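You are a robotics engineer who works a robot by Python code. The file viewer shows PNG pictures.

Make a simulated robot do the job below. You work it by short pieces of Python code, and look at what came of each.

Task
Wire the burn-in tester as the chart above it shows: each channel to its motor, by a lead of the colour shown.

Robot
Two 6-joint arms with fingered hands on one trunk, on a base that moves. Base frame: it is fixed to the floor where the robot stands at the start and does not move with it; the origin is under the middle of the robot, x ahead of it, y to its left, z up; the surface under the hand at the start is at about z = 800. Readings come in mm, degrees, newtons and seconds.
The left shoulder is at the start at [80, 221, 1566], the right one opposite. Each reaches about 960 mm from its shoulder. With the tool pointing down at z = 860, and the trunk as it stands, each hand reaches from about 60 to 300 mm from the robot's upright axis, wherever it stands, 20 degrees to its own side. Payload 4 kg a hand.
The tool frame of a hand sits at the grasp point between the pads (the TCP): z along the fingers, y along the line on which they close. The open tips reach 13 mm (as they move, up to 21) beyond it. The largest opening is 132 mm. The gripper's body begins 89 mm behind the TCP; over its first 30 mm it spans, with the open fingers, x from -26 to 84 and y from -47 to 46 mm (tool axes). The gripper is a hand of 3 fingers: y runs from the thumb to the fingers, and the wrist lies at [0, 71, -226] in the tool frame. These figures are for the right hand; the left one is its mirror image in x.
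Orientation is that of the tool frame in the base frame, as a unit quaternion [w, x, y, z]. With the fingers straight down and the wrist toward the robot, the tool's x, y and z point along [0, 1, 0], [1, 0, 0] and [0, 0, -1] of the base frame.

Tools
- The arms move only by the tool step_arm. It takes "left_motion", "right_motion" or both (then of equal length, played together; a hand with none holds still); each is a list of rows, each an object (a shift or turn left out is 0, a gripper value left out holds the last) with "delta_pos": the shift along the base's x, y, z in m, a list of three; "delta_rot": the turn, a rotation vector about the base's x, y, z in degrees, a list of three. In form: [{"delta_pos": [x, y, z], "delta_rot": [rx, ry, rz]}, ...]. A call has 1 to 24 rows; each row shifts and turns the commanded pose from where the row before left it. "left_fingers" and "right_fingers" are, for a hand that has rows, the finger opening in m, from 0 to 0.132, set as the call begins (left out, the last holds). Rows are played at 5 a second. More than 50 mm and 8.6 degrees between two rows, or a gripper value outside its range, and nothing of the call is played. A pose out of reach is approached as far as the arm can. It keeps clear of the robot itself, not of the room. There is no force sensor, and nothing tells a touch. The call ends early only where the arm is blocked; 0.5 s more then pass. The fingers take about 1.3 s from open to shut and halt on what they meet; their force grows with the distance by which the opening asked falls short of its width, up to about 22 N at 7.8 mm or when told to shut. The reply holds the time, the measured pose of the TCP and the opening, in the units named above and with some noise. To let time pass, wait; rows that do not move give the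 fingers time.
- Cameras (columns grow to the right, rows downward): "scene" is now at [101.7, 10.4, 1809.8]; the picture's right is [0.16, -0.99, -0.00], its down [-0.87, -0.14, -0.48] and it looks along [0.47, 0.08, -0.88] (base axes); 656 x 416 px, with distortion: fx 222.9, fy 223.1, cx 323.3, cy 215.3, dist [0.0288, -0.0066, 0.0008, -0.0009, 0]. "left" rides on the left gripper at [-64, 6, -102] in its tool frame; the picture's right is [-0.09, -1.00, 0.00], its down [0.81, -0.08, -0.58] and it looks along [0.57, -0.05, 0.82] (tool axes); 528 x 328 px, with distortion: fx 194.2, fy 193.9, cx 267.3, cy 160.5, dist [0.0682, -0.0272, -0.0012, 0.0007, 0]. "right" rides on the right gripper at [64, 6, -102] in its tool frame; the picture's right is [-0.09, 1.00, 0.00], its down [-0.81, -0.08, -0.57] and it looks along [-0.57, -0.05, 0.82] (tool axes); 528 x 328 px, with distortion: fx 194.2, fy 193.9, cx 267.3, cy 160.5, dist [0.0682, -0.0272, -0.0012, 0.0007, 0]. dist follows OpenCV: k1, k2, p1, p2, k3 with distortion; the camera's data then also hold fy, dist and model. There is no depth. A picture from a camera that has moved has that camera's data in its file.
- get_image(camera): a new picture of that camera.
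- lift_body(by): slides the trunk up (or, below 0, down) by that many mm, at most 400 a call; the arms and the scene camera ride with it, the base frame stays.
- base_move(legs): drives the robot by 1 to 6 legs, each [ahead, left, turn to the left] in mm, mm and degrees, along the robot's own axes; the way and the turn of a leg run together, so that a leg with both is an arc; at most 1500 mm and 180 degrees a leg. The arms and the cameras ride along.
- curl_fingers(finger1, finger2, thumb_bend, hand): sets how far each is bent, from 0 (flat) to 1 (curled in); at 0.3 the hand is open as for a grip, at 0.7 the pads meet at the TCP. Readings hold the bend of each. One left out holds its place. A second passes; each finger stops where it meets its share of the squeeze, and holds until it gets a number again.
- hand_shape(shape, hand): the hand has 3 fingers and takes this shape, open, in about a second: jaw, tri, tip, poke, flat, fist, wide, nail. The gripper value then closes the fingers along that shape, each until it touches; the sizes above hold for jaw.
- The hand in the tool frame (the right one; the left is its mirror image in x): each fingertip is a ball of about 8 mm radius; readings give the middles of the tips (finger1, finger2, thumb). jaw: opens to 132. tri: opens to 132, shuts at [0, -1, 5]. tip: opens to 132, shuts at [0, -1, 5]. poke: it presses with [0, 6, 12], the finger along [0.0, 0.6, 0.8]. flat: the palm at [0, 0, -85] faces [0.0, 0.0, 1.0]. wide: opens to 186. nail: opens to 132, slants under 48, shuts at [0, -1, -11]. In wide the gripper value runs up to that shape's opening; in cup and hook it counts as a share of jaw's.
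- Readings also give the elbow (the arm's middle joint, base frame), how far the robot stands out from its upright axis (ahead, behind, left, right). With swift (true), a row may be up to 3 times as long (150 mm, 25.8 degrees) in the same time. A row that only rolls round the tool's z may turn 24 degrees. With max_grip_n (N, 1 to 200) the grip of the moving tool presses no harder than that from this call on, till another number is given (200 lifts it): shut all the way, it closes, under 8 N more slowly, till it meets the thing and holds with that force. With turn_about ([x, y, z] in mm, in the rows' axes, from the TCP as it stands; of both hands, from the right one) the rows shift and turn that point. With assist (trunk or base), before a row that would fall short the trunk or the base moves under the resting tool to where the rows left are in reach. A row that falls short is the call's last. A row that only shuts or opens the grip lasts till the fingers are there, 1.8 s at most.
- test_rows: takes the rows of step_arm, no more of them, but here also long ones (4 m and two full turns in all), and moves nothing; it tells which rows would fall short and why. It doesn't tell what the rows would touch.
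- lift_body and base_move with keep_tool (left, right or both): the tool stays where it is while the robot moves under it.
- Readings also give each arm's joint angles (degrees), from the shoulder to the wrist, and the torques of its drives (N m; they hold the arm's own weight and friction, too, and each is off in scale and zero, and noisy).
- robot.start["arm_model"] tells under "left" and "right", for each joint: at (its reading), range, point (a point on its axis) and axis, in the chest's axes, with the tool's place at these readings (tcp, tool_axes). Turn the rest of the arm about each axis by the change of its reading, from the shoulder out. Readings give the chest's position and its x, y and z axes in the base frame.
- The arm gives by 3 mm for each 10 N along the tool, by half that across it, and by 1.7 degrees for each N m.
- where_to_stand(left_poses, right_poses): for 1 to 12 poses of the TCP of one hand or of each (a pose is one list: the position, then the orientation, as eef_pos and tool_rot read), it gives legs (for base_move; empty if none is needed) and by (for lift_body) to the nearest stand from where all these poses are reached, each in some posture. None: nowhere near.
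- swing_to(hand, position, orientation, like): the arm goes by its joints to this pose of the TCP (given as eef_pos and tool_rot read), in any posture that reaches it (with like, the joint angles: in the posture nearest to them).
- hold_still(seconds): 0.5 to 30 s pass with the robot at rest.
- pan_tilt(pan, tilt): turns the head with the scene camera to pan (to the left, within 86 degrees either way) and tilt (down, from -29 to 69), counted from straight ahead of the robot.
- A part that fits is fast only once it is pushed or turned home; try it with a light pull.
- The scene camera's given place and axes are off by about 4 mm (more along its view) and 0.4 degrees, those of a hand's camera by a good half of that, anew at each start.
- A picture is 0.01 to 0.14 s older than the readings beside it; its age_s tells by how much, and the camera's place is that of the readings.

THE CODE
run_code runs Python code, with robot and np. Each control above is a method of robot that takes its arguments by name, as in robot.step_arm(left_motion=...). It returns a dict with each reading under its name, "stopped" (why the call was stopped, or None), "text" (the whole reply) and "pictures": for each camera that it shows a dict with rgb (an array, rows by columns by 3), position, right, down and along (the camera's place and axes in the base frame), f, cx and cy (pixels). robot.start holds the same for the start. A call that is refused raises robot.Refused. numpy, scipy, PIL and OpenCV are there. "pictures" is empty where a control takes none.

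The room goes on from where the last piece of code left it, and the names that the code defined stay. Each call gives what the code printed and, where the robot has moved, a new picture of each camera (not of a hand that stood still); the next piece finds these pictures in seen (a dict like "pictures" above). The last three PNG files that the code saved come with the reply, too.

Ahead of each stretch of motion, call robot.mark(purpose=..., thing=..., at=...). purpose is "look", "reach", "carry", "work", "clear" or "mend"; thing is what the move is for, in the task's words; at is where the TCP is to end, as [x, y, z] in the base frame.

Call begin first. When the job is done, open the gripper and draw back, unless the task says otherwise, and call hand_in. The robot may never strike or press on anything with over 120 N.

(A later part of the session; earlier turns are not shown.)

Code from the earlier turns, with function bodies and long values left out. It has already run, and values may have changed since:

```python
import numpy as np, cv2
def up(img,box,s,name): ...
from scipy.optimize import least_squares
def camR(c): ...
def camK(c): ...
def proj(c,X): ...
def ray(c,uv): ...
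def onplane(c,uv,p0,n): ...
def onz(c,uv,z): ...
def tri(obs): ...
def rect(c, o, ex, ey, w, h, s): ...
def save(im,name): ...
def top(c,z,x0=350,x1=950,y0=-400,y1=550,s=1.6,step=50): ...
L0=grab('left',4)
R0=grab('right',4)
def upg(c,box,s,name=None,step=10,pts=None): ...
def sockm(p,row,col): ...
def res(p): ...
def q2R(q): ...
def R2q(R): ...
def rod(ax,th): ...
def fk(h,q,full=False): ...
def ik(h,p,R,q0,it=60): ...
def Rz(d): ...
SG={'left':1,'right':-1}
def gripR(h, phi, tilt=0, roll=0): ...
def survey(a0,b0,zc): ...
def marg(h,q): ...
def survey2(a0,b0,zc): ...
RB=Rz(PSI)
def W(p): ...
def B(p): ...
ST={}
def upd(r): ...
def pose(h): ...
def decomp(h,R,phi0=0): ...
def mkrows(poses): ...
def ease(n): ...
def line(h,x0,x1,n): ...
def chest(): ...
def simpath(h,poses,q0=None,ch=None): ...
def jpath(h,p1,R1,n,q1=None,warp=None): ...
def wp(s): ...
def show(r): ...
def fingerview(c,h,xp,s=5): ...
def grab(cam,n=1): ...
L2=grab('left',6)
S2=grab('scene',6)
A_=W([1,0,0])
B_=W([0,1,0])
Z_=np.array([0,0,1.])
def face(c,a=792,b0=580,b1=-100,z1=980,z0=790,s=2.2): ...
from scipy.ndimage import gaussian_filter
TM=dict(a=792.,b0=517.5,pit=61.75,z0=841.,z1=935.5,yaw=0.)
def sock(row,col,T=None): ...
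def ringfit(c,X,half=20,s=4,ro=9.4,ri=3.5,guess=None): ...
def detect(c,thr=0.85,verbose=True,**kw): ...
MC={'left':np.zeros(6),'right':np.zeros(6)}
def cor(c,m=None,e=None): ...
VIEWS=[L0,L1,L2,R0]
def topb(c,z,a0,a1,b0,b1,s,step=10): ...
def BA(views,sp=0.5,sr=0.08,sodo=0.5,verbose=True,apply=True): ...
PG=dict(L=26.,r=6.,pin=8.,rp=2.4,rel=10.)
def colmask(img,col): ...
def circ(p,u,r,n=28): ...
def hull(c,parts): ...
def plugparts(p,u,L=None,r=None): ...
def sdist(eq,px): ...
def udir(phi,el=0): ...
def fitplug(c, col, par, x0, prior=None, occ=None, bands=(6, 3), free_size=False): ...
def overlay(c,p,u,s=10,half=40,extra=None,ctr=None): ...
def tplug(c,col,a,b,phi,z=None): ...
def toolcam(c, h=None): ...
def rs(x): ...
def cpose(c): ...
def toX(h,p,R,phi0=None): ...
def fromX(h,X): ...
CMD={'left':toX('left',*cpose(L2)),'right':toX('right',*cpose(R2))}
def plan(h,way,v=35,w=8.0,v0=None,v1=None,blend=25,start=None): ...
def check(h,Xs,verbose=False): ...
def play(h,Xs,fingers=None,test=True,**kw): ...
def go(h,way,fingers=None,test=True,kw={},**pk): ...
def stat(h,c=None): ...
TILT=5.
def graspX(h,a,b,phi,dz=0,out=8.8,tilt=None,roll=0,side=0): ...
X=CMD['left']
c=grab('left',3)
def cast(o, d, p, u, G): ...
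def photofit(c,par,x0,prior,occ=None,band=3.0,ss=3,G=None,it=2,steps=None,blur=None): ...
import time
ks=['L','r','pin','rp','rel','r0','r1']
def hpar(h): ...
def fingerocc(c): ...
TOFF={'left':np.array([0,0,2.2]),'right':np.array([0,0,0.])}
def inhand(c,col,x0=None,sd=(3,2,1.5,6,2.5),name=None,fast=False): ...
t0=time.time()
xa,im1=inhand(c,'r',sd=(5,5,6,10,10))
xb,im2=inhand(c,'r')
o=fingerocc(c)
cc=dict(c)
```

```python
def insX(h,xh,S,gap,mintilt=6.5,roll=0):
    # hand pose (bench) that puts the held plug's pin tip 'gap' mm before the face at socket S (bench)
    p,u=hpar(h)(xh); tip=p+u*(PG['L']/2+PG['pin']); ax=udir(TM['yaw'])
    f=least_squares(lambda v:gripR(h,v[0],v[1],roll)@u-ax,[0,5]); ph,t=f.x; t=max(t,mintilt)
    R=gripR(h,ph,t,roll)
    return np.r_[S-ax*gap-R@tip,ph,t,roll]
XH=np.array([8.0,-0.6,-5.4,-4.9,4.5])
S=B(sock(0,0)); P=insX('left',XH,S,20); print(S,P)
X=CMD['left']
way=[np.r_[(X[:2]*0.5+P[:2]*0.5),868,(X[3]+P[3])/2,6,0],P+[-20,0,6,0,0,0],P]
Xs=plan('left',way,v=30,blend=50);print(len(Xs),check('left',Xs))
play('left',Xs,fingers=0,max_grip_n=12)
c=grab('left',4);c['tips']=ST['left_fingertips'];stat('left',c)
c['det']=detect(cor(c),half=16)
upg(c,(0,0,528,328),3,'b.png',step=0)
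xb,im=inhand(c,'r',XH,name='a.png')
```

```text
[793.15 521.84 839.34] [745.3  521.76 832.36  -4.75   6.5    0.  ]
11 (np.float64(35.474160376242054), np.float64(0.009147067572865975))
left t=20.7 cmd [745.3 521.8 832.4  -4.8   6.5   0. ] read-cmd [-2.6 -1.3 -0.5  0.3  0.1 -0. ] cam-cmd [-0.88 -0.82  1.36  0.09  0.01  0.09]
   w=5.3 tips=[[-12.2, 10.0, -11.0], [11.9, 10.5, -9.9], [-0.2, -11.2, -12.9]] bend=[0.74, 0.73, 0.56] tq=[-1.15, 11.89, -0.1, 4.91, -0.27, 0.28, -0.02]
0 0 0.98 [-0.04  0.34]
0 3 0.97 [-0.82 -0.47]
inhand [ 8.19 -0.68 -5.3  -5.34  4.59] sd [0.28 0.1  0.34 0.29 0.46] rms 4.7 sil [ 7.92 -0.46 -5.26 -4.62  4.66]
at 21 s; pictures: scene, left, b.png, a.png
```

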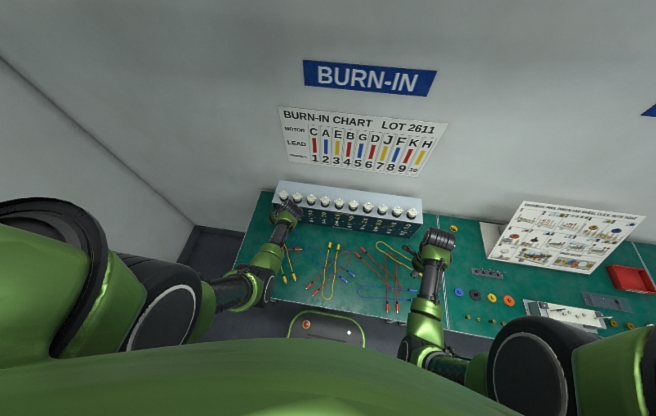

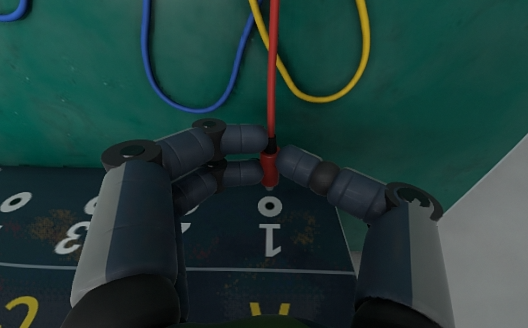

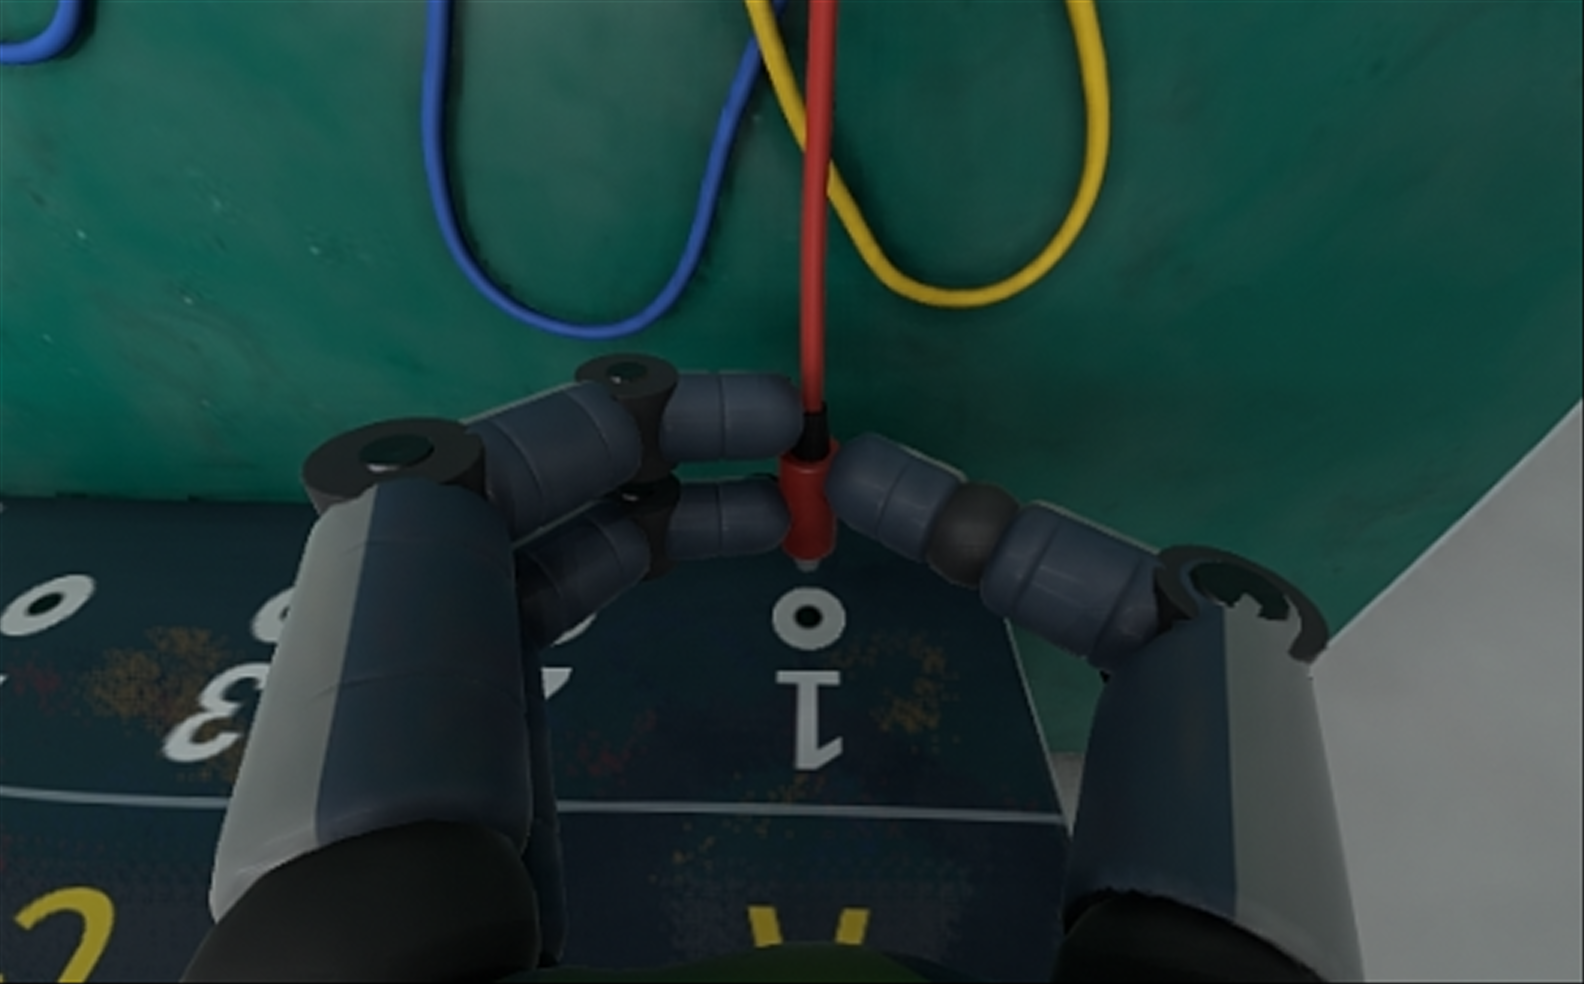

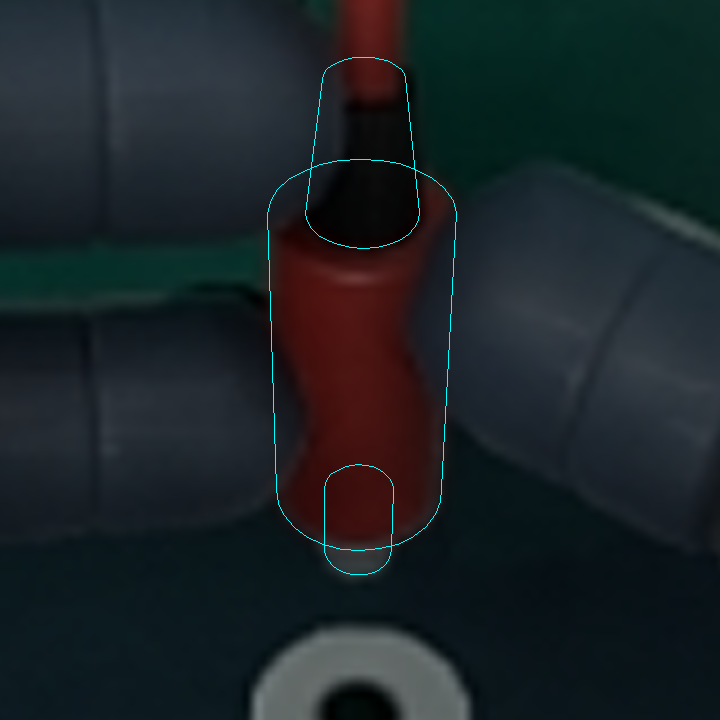

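```python
VIEWS.append(c)
E=BA(VIEWS,sp=0.8,sr=0.1)
def locate(c,sp=0.9,sr=0.1):
    # this view's own pose error from the rings
    X=np.array([sock(r,k) for r,k,u in c['det']]);U=np.array([u for _,_,u in c['det']])
    f=least_squares(lambda e:np.r_[((proj(cor(c,None,e),X)-U)/0.2).ravel(),e/np.array([sp]*3+[sr]*3)],np.zeros(6),loss='soft_l1',f_scale=2)
    cc=cor(c,None,f.x); tc=toolcam(c); R=camR(cc).T@camR(tc); p=cc['position']-R@tc['position']
    return toX(c['name'],p,R,CMD[c['name']][3]),cc
def tiprel(h,X,xh,S):
    p,u=hpar(h)(xh); R=gripR(h,*X[3:]); ub=R@u
    return X[:3]+R@(p+u*(PG['L']/2+PG['pin']))-S,np.degrees([np.arctan2(ub[1],ub[0]),np.arcsin(ub[2])])
XH=np.array([8.1,-0.65,-5.35,-5.2,4.6])
Xn,cc=locate(c);S=B(sock(0,0));print(Xn-CMD['left'],tiprel('left',Xn,XH,S))
CMD['left']=Xn
go('left',[insX('left',XH,S,4)],v=10,v0=10,v1=5,test=False)
c=grab('left',4);c['tips']=ST['left_fingertips'];stat('left',c)
c['det']=detect(cor(c),half=16,thr=0.6)
upg(c,(220,130,320,230),10,'b.png',step=0)
```

```text
{'a': 793.66, 'b0': 521.68, 'pit': 61.99, 'z0': 839.52, 'z1': 934.54, 'yaw': 0.09} sd [0.84 0.7  0.05 1.34 1.34 0.14]
{'left': array([-1.15, -0.04,  1.58, -0.21, -0.09, -0.27]), 'right': array([ 0.26, -0.24, -2.14,  0.03,  0.19,  0.05])} sd [0.65 0.9  1.19 0.08 0.11 0.11 1.23 1.05 1.39 0.13 0.21 0.2 ]
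odo [ 0.06 -0.22 -0.01] cost 5.1 92
[[-0.    0.06  0.5   0.01 -0.01  0.04]
 [ 0.08 -0.07 -0.2   0.    0.03  0.01]
 [-0.13 -0.07  0.34  0.01 -0.01 -0.1 ]]
[-0.7  -0.99  1.04  0.16  0.01  0.02] (array([-20.68,  -0.65,   0.79]), array([0.6 , 1.88]))
left t=21.7 cmd [761.3 521.7 832.6  -5.1   6.5   0. ] read-cmd [-1.7  0.6 -0.6  0.  -0.1 -0.1] cam-cmd [-1.    0.24 -1.42 -0.12 -0.08  0.  ]
   w=5.3 tips=[[-12.2, 10.0, -11.0], [11.9, 10.5, -9.9], [-0.2, -11.2, -12.9]] bend=[0.74, 0.73, 0.56] tq=[-0.73, 12.14, -0.24, 4.47, -0.26, 0.13, -0.07]
0 0 0.88 [ 0.25 -1.42]
0 2 0.9 [-1.33 -1.76]
at 22 s; pictures: scene, left, b.png
```

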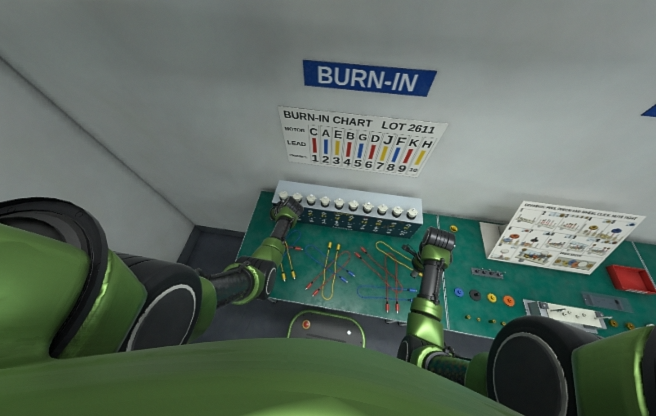

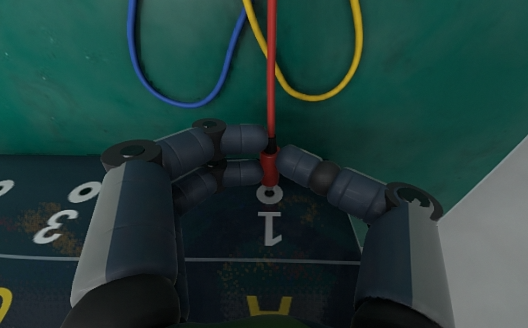

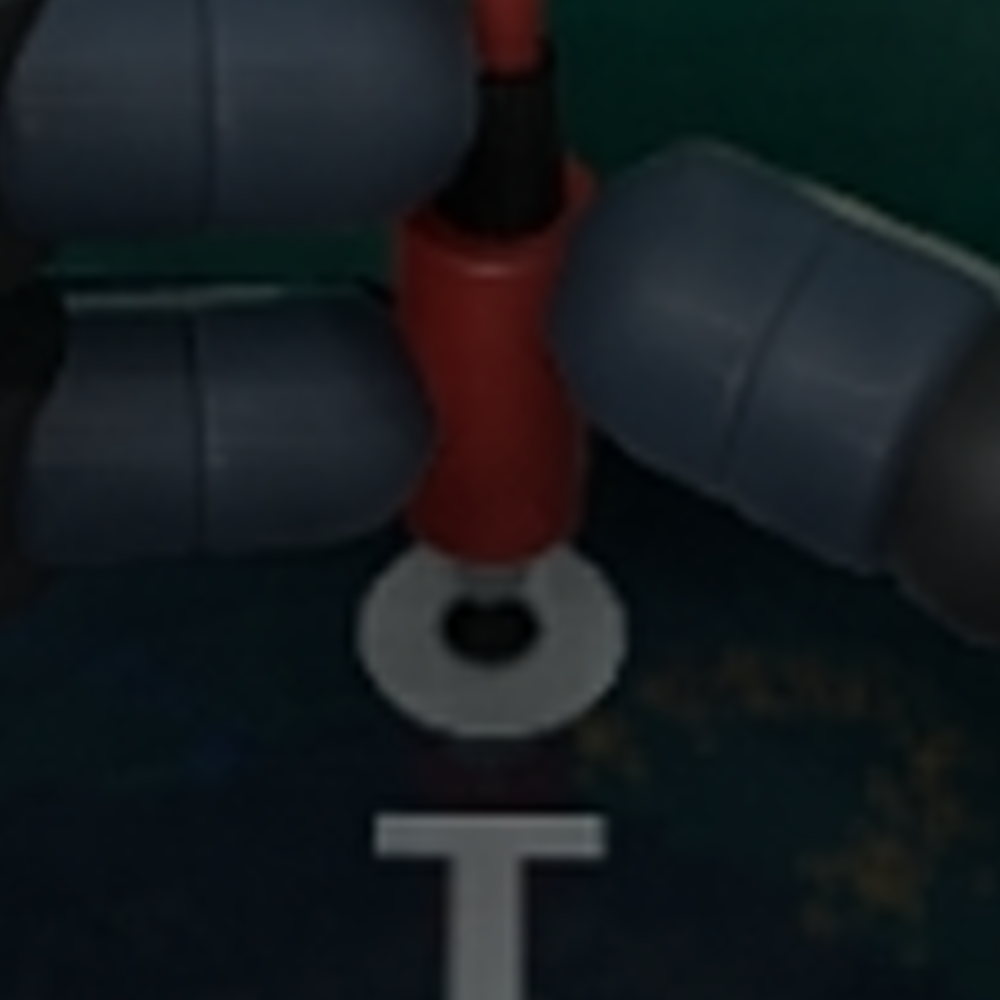

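```python
from scipy.ndimage import map_coordinates
def ringfine(c,X,occ=None,ro=9.4,ri=3.45,free=False):
    # least squares of a ring on the face, in picture pixels; X first guess on the face
    img=c['rgb'].astype(float).min(axis=2)
    v=proj(c,circ(X,A_,12.5)); lo=np.maximum(v.min(0),0).astype(int);hi=np.minimum(v.max(0)+2,[528,328]).astype(int)
    I,J=np.meshgrid(np.arange(lo[0],hi[0]),np.arange(lo[1],hi[1])); px=np.c_[I.ravel(),J.ravel()].astype(float)
    def pl(px): Q=onplane(c,px,X,A_)-X; return np.c_[Q@B_,Q@Z_]
    q=pl(px);gu=pl(px+[1,0])-q;gv=pl(px+[0,1])-q
    keep=np.hypot(*q.T)<11.8
    if occ is not None: keep&=~occ[J.ravel(),I.ravel()]
    frac=keep.sum()/max(1,(np.hypot(*q.T)<11.8).sum())
    if keep.sum()<30: return None
    q=q[keep];gu=gu[keep];gv=gv[keep];y=img[J.ravel(),I.ravel()][keep]
    sg=0.38 if c['name']=='left' else 0.65
    def res(x):
        d=q-x[:2];r=np.hypot(*d.T)+1e-6;n=d/r[:,None];g=np.hypot((n*gu).sum(1),(n*gv).sum(1))
        S_=lambda t:1/(1+np.exp(np.clip(-t/g/sg,-30,30)))
        o=S_(x[5]-r);i=S_(x[6]-r)
        return np.r_[(x[2]*(1-o)+x[3]*(o-i)*(1+x[7]*d[:,0]+x[8]*d[:,1])+x[4]*i-y)/(0.06*hi_),(x[5]-ro)/0.15,(x[6]-ri)/0.15,x[7:9]/0.01]
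    hi_=np.percentile(y,85)
    f=least_squares(res,[0,0,np.percentile(y,15),hi_,np.percentile(y,5),ro,ri,0,0],loss='cauchy',f_scale=1.5)
    Y=X+B_*f.x[0]+Z_*f.x[1]
    return proj(c,Y),f.x,float(np.sqrt(np.mean(np.minimum(f.fun**2,25)))),frac
def handocc(c,xh=None):
    h=c['name'];tc=toolcam(c); occ=fingerocc(c).astype(np.uint8)
    if xh is not None:
        pp=plugparts(*hpar(h)(xh))
        for k in ('body','pin'): cv2.fillConvexPoly(occ,np.round(hull(tc,pp[k])[0]).astype(np.int32),1)
    return cv2.dilate(occ,np.ones((3,3),np.uint8))>0
def detect2(c,xh=None,target=None,verbose=True,thr=0.85):
    cc=cor(c); occ=handocc(c,xh); out=[]
    for row in (0,1):
        for col in range(10):
            X=sock(row,col)
            if (X-cc['position'])@cc['along']<20: continue
            uv=proj(cc,X)
            if not(8<uv[0]<520 and 8<uv[1]<320): continue
            u,q,off=ringfit(cc,X,half=16)
            if q<(0.5 if (row,col)==target else thr): continue
            o=ringfine(cc,X+B_*off[0]+Z_*off[1],occ)
            if o is None or o[2]>2.0: continue
            out.append((row,col,o[0]))
            if verbose: print(' ring',row,col+1,round(q,2),off+o[1][:2],'r',o[1][5:7],round(o[2],2),round(o[3],2))
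    return out
c['det']=detect2(c,XH,(0,0))
Xn,cc=locate(c);print(Xn-CMD['left'],tiprel('left',Xn,XH,S))
for v in (L2,VIEWS[-1],R0):
    v.setdefault('tips',[[0,70,0],[0,70,0],[0,-70,0]]); print('--'); d=detect2(v)
```

```text
ring 0 1 0.88 [ 0.21 -1.64] r [9.26 3.43] 1.29 0.79
 ring 0 3 0.9 [-1.28 -1.79] r [9.22 3.41] 1.55 1.0
[ 0.16  0.04 -0.72 -0.09 -0.05 -0.02] (array([-3.83, -0.01, -0.75]), array([0.  , 1.83]))
--
 ring 0 1 0.99 [0.47 0.07] r [9.15 3.43] 0.91 1.0
 ring 0 2 0.99 [0.31 0.1 ] r [9.13 3.4 ] 0.8 1.0
 ring 0 5 0.96 [0.33 0.26] r [9.08 3.37] 0.94 1.0
 ring 0 6 0.95 [0.31 0.26] r [9.23 3.38] 0.91 1.0
 ring 0 7 0.89 [0.27 0.17] r [8.97 3.26] 1.1 1.0
 ring 1 2 0.98 [0.41 0.26] r [9.27 3.5 ] 0.96 1.0
 ring 1 5 0.98 [0.5  0.37] r [9.26 3.42] 0.87 1.0
 ring 1 6 0.97 [0.49 0.49] r [9.19 3.32] 0.82 1.0
--
 ring 0 1 0.98 [0.09 0.29] r [9.17 3.41] 0.89 1.0
 ring 0 4 0.97 [-0.59 -0.28] r [9.11 3.39] 1.05 1.0
--
 ring 0 9 0.93 [-0.62 -0.48] r [9.27 3.18] 0.89 1.0
 ring 0 10 0.9 [-0.49 -0.61] r [9.13 3.2 ] 0.85 1.0
 ring 1 9 0.98 [-0.54 -0.2 ] r [9.43 3.22] 0.81 1.0
at 22 s; pictures: none, as the robot has not moved
```

```python
VIEWS.append(c);CMD['left']=Xn
robot.mark(purpose='work',thing='red lead into channel 1',at=W(insX('left',XH,S,-8)[:3]).round().tolist())
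S1_=S+[0,0,0.15]
play('left',[CMD['left']]+[insX('left',XH,S1_,g) for g in (2,-1,-4,-6.5,-8)],test=False)
c=grab('left',4);c['tips']=ST['left_fingertips'];stat('left',c)
xb,im=inhand(c,'r',XH)
c['det']=detect2(c,xb,(0,0))
Xn,cc=locate(c);print(Xn-CMD['left'],tiprel('left',Xn,xb,S))
upg(c,(220,130,320,230),10,'b.png',step=0)
```

```text
left t=23.2 cmd [773.3 521.7 832.8  -5.1   6.5   0. ] read-cmd [-5.5  0.8 -1.8 -0.1 -0.3 -0. ] cam-cmd [-4.2   0.63 -0.44 -0.07 -0.21  0.01]
   w=5.9 tips=[[-12.2, 10.0, -11.0], [12.4, 11.2, -10.9], [-0.2, -11.2, -12.9]] bend=[0.74, 0.73, 0.56] tq=[-1.14, 18.64, -0.24, 6.63, -0.38, 1.62, 0.47]
inhand [ 7.4  -0.4  -5.74 -4.85  3.01] sd [0.29 0.1  0.36 0.35 0.54] rms 5.5 sil [ 8.37 -0.62 -5.51 -5.42  4.47]
 ring 0 1 0.6 [0.67 0.38] r [9.09 3.45] 1.34 0.51
 ring 0 3 0.98 [0.33 0.19] r [9.12 3.39] 0.86 1.0
[-4.03 -0.02 -0.93 -0.05 -0.21 -0.02] (array([ 3.21, -0.34, -0.  ]), array([-0.3 ,  3.26]))
at 23 s; pictures: scene, left, b.png
```

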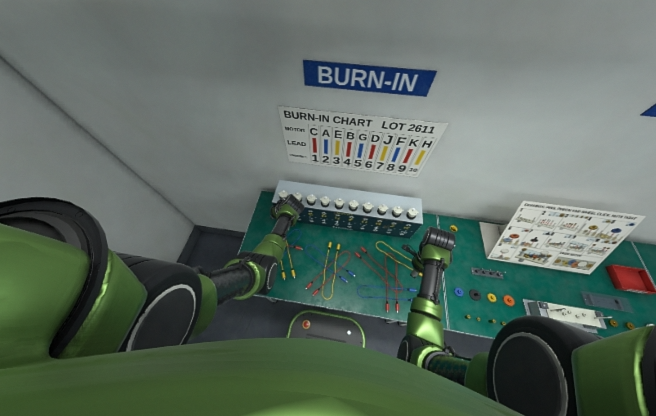

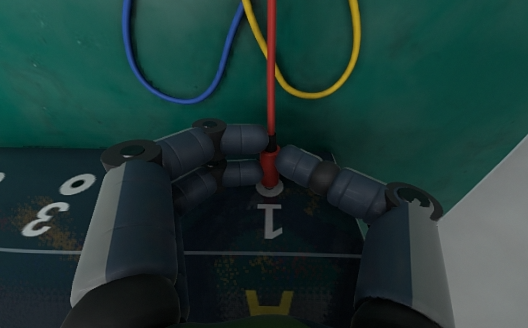

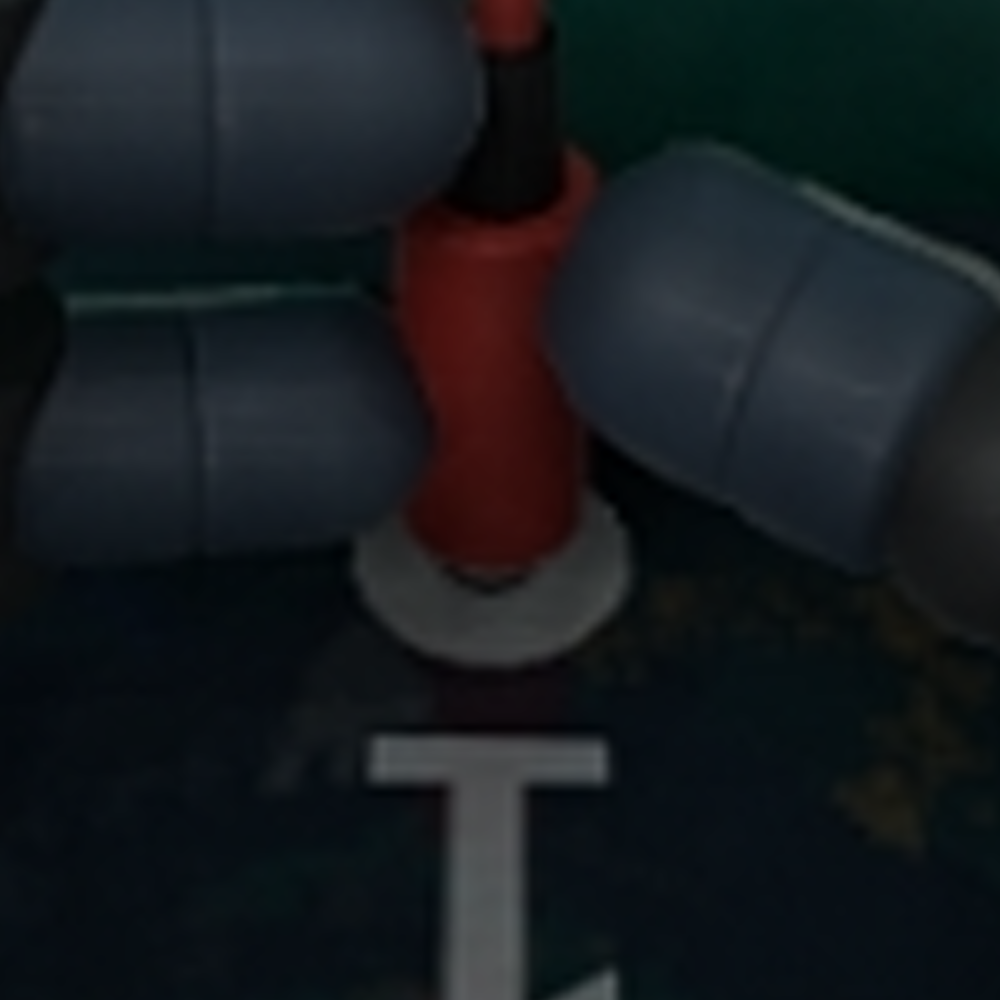

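```python
def gam(im,g=0.6): return (255*(im/255.)**g).astype(np.uint8)
def look(h,col,xh,target,S,name='b.png',sp=0.9):
    c=grab(h,4);c['tips']=ST[h+'_fingertips'];stat(h,c)
    xb,im=inhand(c,col,xh)
    c['det']=detect2(c,xb,target)
    Xn,cc=locate(c,sp) if c['det'] else (toX(h,*cpose(c),CMD[h][3]),cor(c))
    print('actual-cmd',Xn-CMD[h],'tip',*tiprel(h,Xn,xb,S))
    m=proj(toolcam(c),hpar(h)(xb)[0])
    if name: save(gam(upg(c,(m[0]-50,m[1]-42,m[0]+50,m[1]+53),8,step=0)),name)
    return c,xb,Xn
X=CMD['left']
play('left',[X,X+[0,0,0.5,0,0,0],X+[1.5,0,1,0,0,0],X+[3,0,1.3,0,0,0]],fingers=0,test=False,max_grip_n=200)
c,xb,Xn=look('left','r',xb,(0,0),S)
```

```text
left t=24.3 cmd [776.3 521.7 834.1  -5.1   6.5   0. ] read-cmd [-4.   0.7 -3.2 -0.1 -0.3 -0. ] cam-cmd [-5.01  0.97 -2.72 -0.11 -0.27 -0.  ]
   w=5.7 tips=[[-11.7, 10.8, -11.7], [12.4, 11.2, -10.9], [0.6, -10.1, -13.9]] bend=[0.74, 0.73, 0.56] tq=[-1.72, 17.85, -0.91, 6.83, -0.05, 1.47, 0.53]
inhand [ 7.58 -0.27 -5.6  -4.79  3.44] sd [0.34 0.13 0.43 0.42 0.6 ] rms 5.7 sil [ 7.59 -0.16 -5.74 -5.55  3.02]
 ring 0 3 0.99 [-1.91 -3.01] r [9.35 3.49] 0.84 1.0
actual-cmd [-3.57  0.89 -1.18 -0.08 -0.23 -0.03] tip [6.87 0.39 0.77] [-0.4   2.81]
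at 24 s; pictures: scene, left, b.png
```

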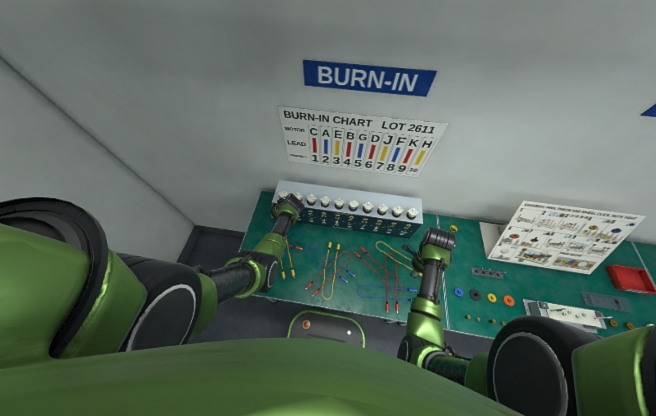

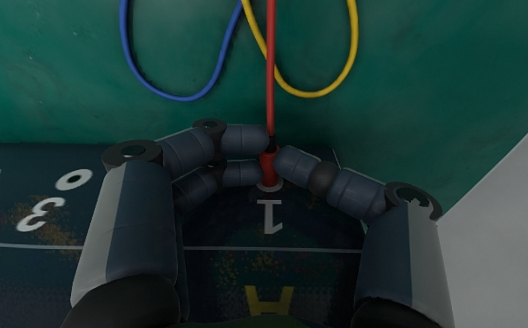

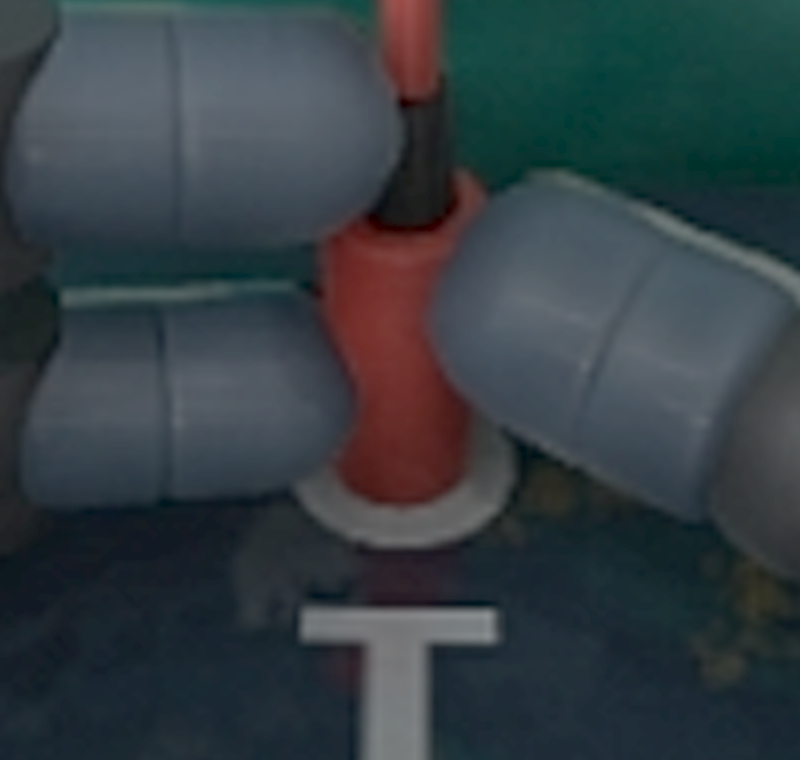

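```python
def gapof(c,xh,target):
    # gap between the plug's shoulder and the face, from where the ring lies against the shoulder in the picture
    h=c['name'];tc=toolcam(c);p,u=hpar(h)(xh); F=p+u*PG['L']/2; uv=proj(tc,F)
    cc=cor(c); Y=onplane(cc,uv,sock(*target),A_)
    best=None
    for dz in (0,2,4,6):
        o=ringfine(cc,Y+Z_*dz,handocc(c,xh),ro=9.2,ri=3.4)
        if o is not None and (best is None or o[2]<best[2]): best=o
    Yr=onplane(cc,best[0],sock(*target),A_); d=ray(cc,uv); off=Yr-Y
    g=off@Z_/(-(d@Z_)/(d@A_)); lat=-(off@B_)-g*(d@B_)/(d@A_)
    print(f'gap {g:.2f} lateral {lat:.2f} fit {best[2]:.2f} seen {best[3]:.2f}'); return g,best[0]
gapof(c,xb,(0,0))
X=CMD['left']
play('left',[X,X+[2,0,0,0,0,0],X+[4,0,0,0,0,0]],test=False)
c,xb,Xn=look('left','r',xb,(0,0),S)
gapof(c,xb,(0,0))
```

```text
gap 0.61 lateral -0.38 fit 1.35 seen 0.21
left t=25.1 cmd [780.3 521.7 834.1  -5.1   6.5   0. ] read-cmd [-7.3 -0.3 -2.9  0.  -0.4 -0.1] cam-cmd [-6.12  0.56 -1.95  0.06 -0.44 -0.04]
   w=5.6 tips=[[-11.7, 10.8, -11.7], [12.4, 11.2, -10.9], [0.6, -10.1, -13.9]] bend=[0.74, 0.73, 0.56] tq=[-0.47, 22.89, -0.05, 8.61, -0.55, 2.8, 1.04]
inhand [ 7.35 -0.19 -5.47 -5.21  3.45] sd [0.28 0.14 0.35 0.44 0.54] rms 6.6 sil [ 7.27 -0.15 -5.66 -5.54  3.39]
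 ring 0 3 0.98 [ 0.34 -0.49] r [9.14 3.38] 0.85 1.0
actual-cmd [-6.11  0.22 -1.51  0.05 -0.43 -0.06] tip [ 8.14 -0.12  0.18] [0.16 2.59]
gap -0.29 lateral -0.32 fit 1.31 seen 0.21
at 25 s; pictures: scene, b.png
```

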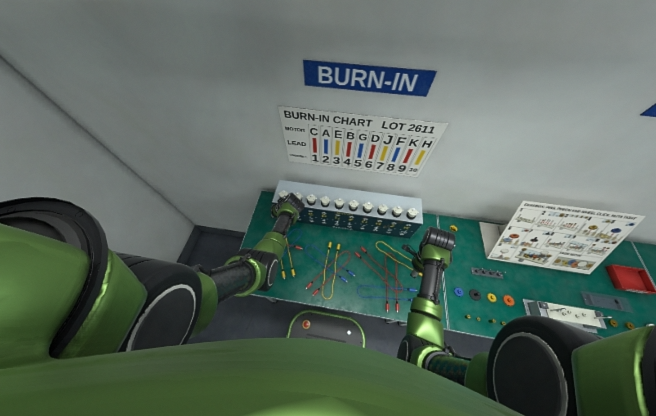

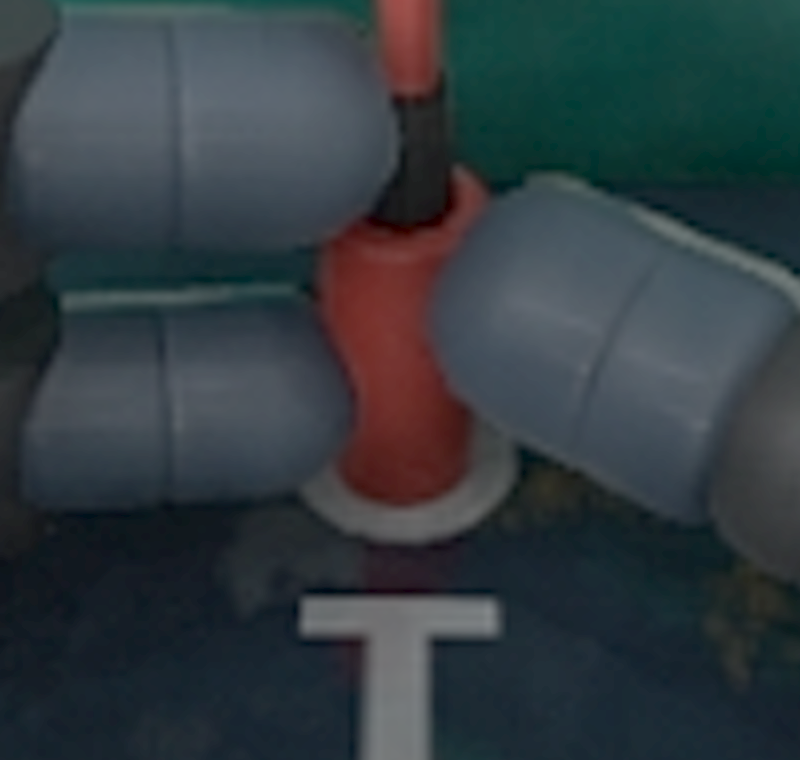

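```python
Xseat=Xn.copy()
X=CMD['left'];Y=X.copy();Y[:3]=Xseat[:3]+[-1.8,0,0]
play('left',[X,(X+Y)/2,Y],test=False)
c,xb,Xn=look('left','r',xb,(0,0),S)
gapof(c,xb,(0,0))
```

```text
left t=25.9 cmd [772.4 521.9 832.6  -5.1   6.5   0. ] read-cmd [-1.2  0.3 -1.6  0.  -0.  -0. ] cam-cmd [ 1.9  -0.11 -0.55 -0.11 -0.06 -0.11]
   w=5.4 tips=[[-11.7, 10.8, -11.7], [12.4, 11.2, -10.9], [0.6, -10.1, -13.9]] bend=[0.74, 0.74, 0.56] tq=[-1.99, 13.26, -0.1, 5.48, 0.2, 0.35, 0.02]
inhand [ 7.71 -0.38 -5.43 -5.13  3.95] sd [0.33 0.13 0.4  0.44 0.55] rms 6.5 sil [ 7.66 -0.32 -5.49 -6.04  3.45]
 ring 0 3 0.98 [ 0.78 -0.24] r [9.08 3.37] 0.8 1.0
actual-cmd [ 1.7  -0.58 -0.15 -0.12 -0.05 -0.12] tip [ 8.38 -0.64  0.03] [-0.08  2.46]
gap -0.17 lateral -0.42 fit 1.27 seen 0.33
at 26 s; pictures: scene, b.png
```

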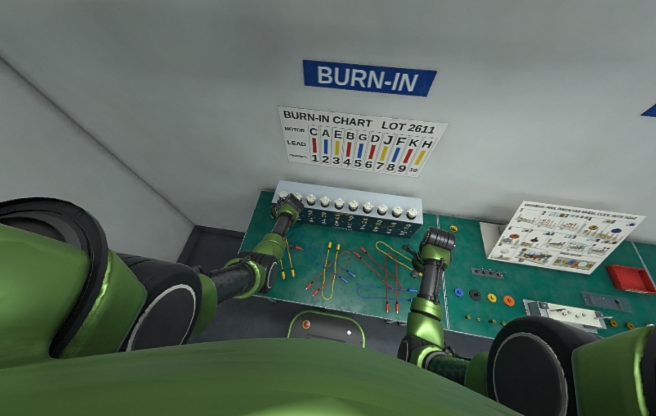

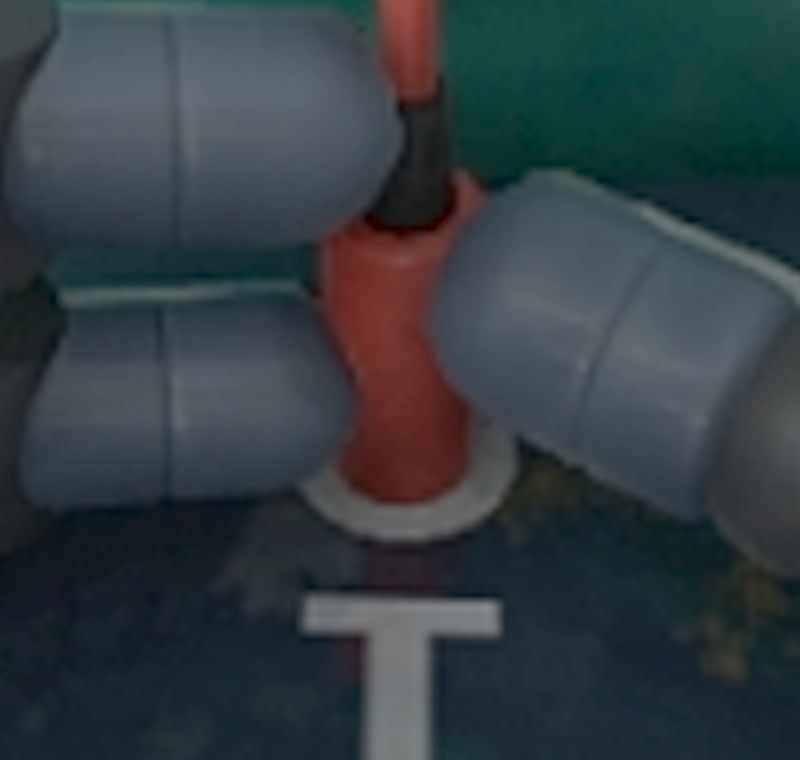

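```python
X=CMD['left']
play('left',[X,X+[-2.2,0,0,0,0,0]],test=False)
c,xb,Xn=look('left','r',xb,(0,0),S)
gapof(c,xb,(0,0))
```

```text
left t=26.4 cmd [770.2 521.9 832.6  -5.1   6.5   0. ] read-cmd [ 0.7  0.2 -1.7  0.   0.1  0. ] cam-cmd [ 3.75 -0.23 -0.63 -0.11  0.04 -0.12]
   w=5.4 tips=[[-11.3, 9.6, -10.8], [12.4, 11.2, -10.9], [0.6, -10.1, -13.9]] bend=[0.74, 0.74, 0.56] tq=[-1.99, 9.83, -0.11, 3.93, 0.2, -0.42, -0.33]
inhand [ 7.9  -0.5  -5.53 -5.77  4.13] sd [0.35 0.14 0.43 0.45 0.62] rms 6.4 sil [ 8.11 -0.39 -5.43 -6.58  3.97]
 ring 0 3 0.98 [ 0.7  -0.29] r [9.11 3.42] 0.84 1.0
actual-cmd [ 3.59 -0.68 -0.21 -0.12  0.04 -0.14] tip [ 8.24 -0.41  0.07] [0.55 2.36]
gap -0.14 lateral -0.30 fit 1.27 seen 0.23
at 26 s; pictures: scene, b.png
```

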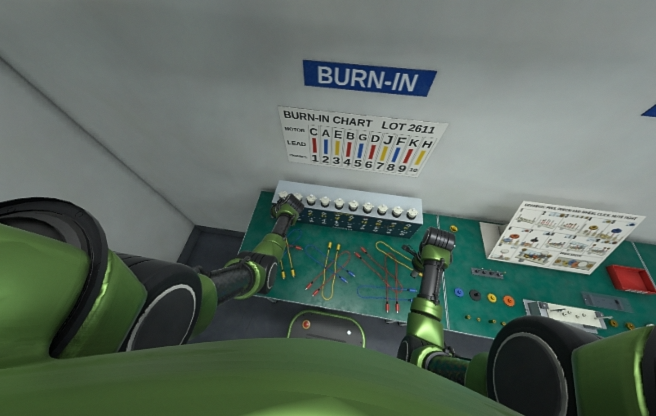

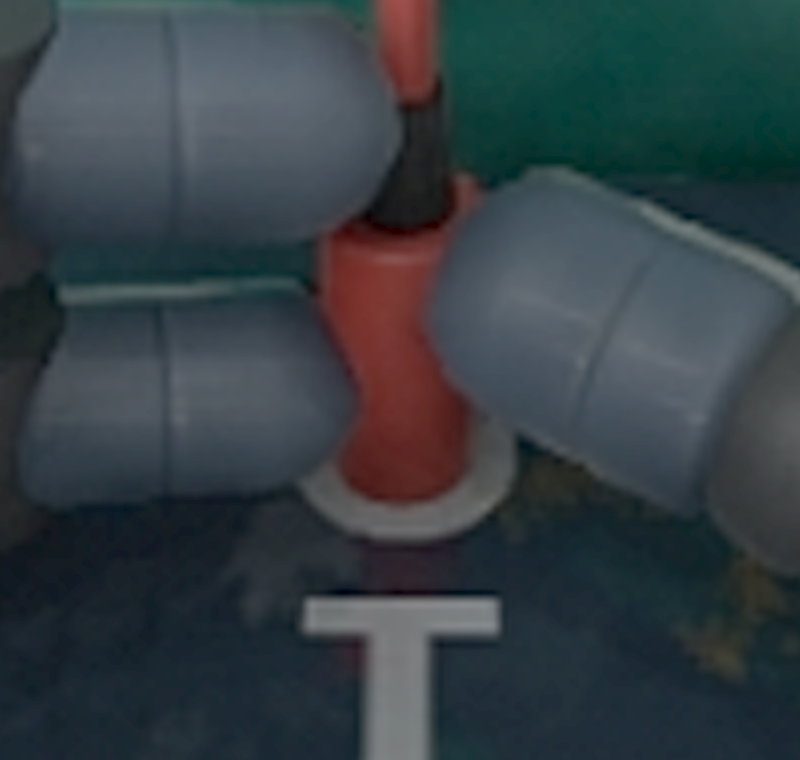

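```python
VIEWS.append(c);c['det']=c['det']+[(0,0,gapof(c,xb,(0,0))[1])]
MC['scene']=np.zeros(6)
S2['name']='scene'
# scene camera's mount, from the plugs seen by the hand cameras and the tester's corners
def scenetop(n=6,z=804,s=1.7,name='a.png'):
    c=grab('scene',n); im=topb(cor(c),z,400,860,-230,700,s,step=50)
    save(gam(im,0.8),name); return c
sc=scenetop()
save(gam(topb(cor(S2),804,400,860,-230,700,1.7,step=50),0.8),'c.png')
```

```text
gap -0.14 lateral -0.30 fit 1.27 seen 0.23
at 26 s; pictures: a.png, c.png
```

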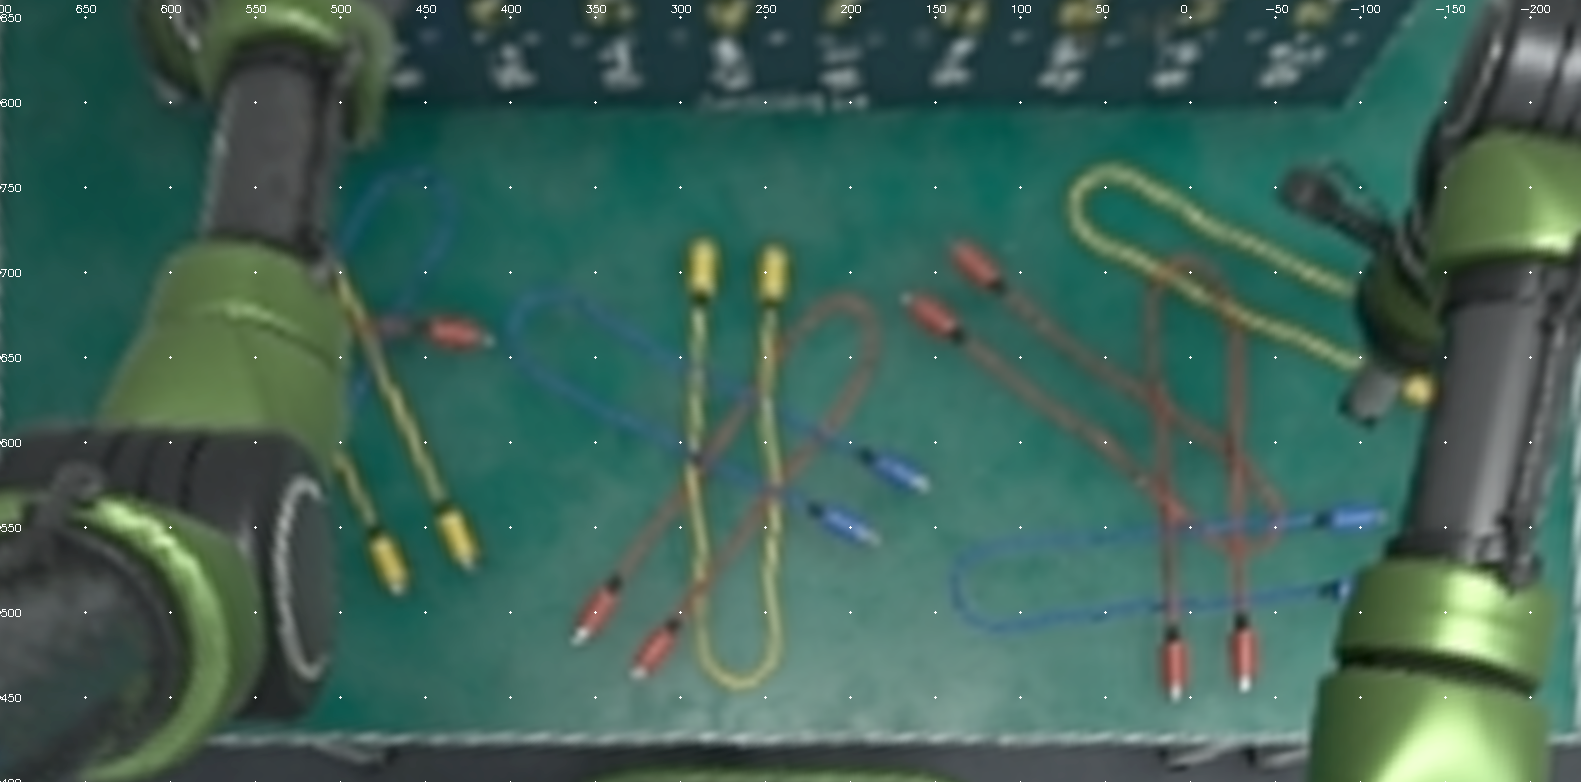

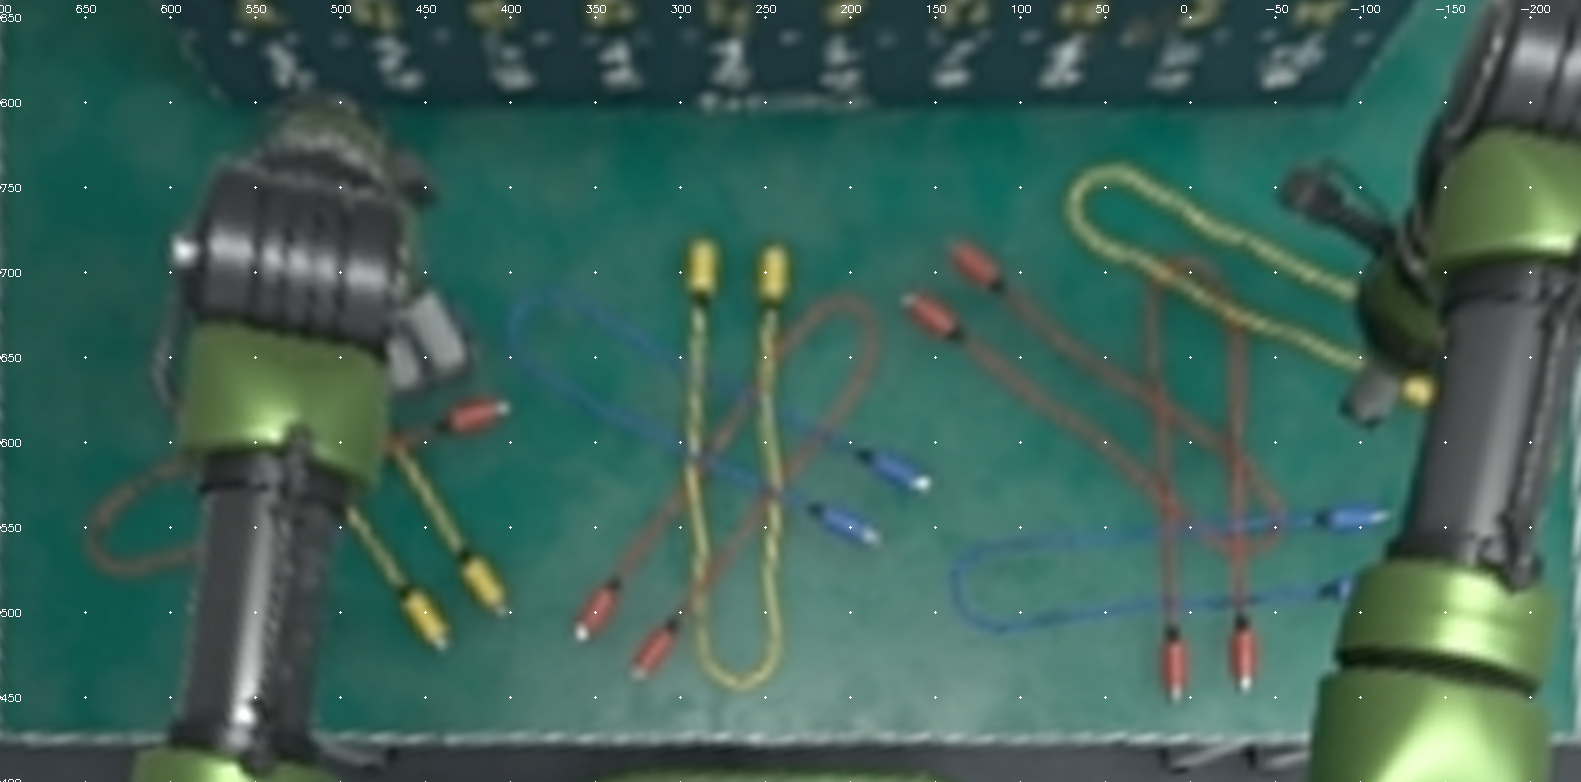

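```python
TILT=7.
def release(h,turn=0,up=42,back=14,opening=24):
    X=CMD[h]
    robot.mark(purpose='clear',thing='plug in its socket',at=W(X[:3]+[-back,0,up]).round().tolist())
    return play(h,[X,X,X,X+[-1,0,6,0,0,0],X+[-4,0,17,0,0,0],X+[-back*0.6,0,up*0.7,turn*0.4,0,0],X+[-back,0,up,turn,0,0]],fingers=opening,test=False)
G=graspX('left',528,473,203)
X=CMD['left']+[-14,0,42,12,0,0]
Xs=plan('left',[[640,490,878,100,7,0],G+[0,0,50,-10,0,0],G+[0,0,32,0,0,0]],w=8.45,blend=40,start=X,v0=25,v1=12);print(len(Xs),check('left',Xs))
release('left',turn=12)
c=grab('left',2);upg(c,(0,0,528,328),2.5,'c.png',step=0)
```

```text
25 (np.float64(0.0), np.float64(32.47993129307489))
at 29 s; pictures: scene, left, c.png
```

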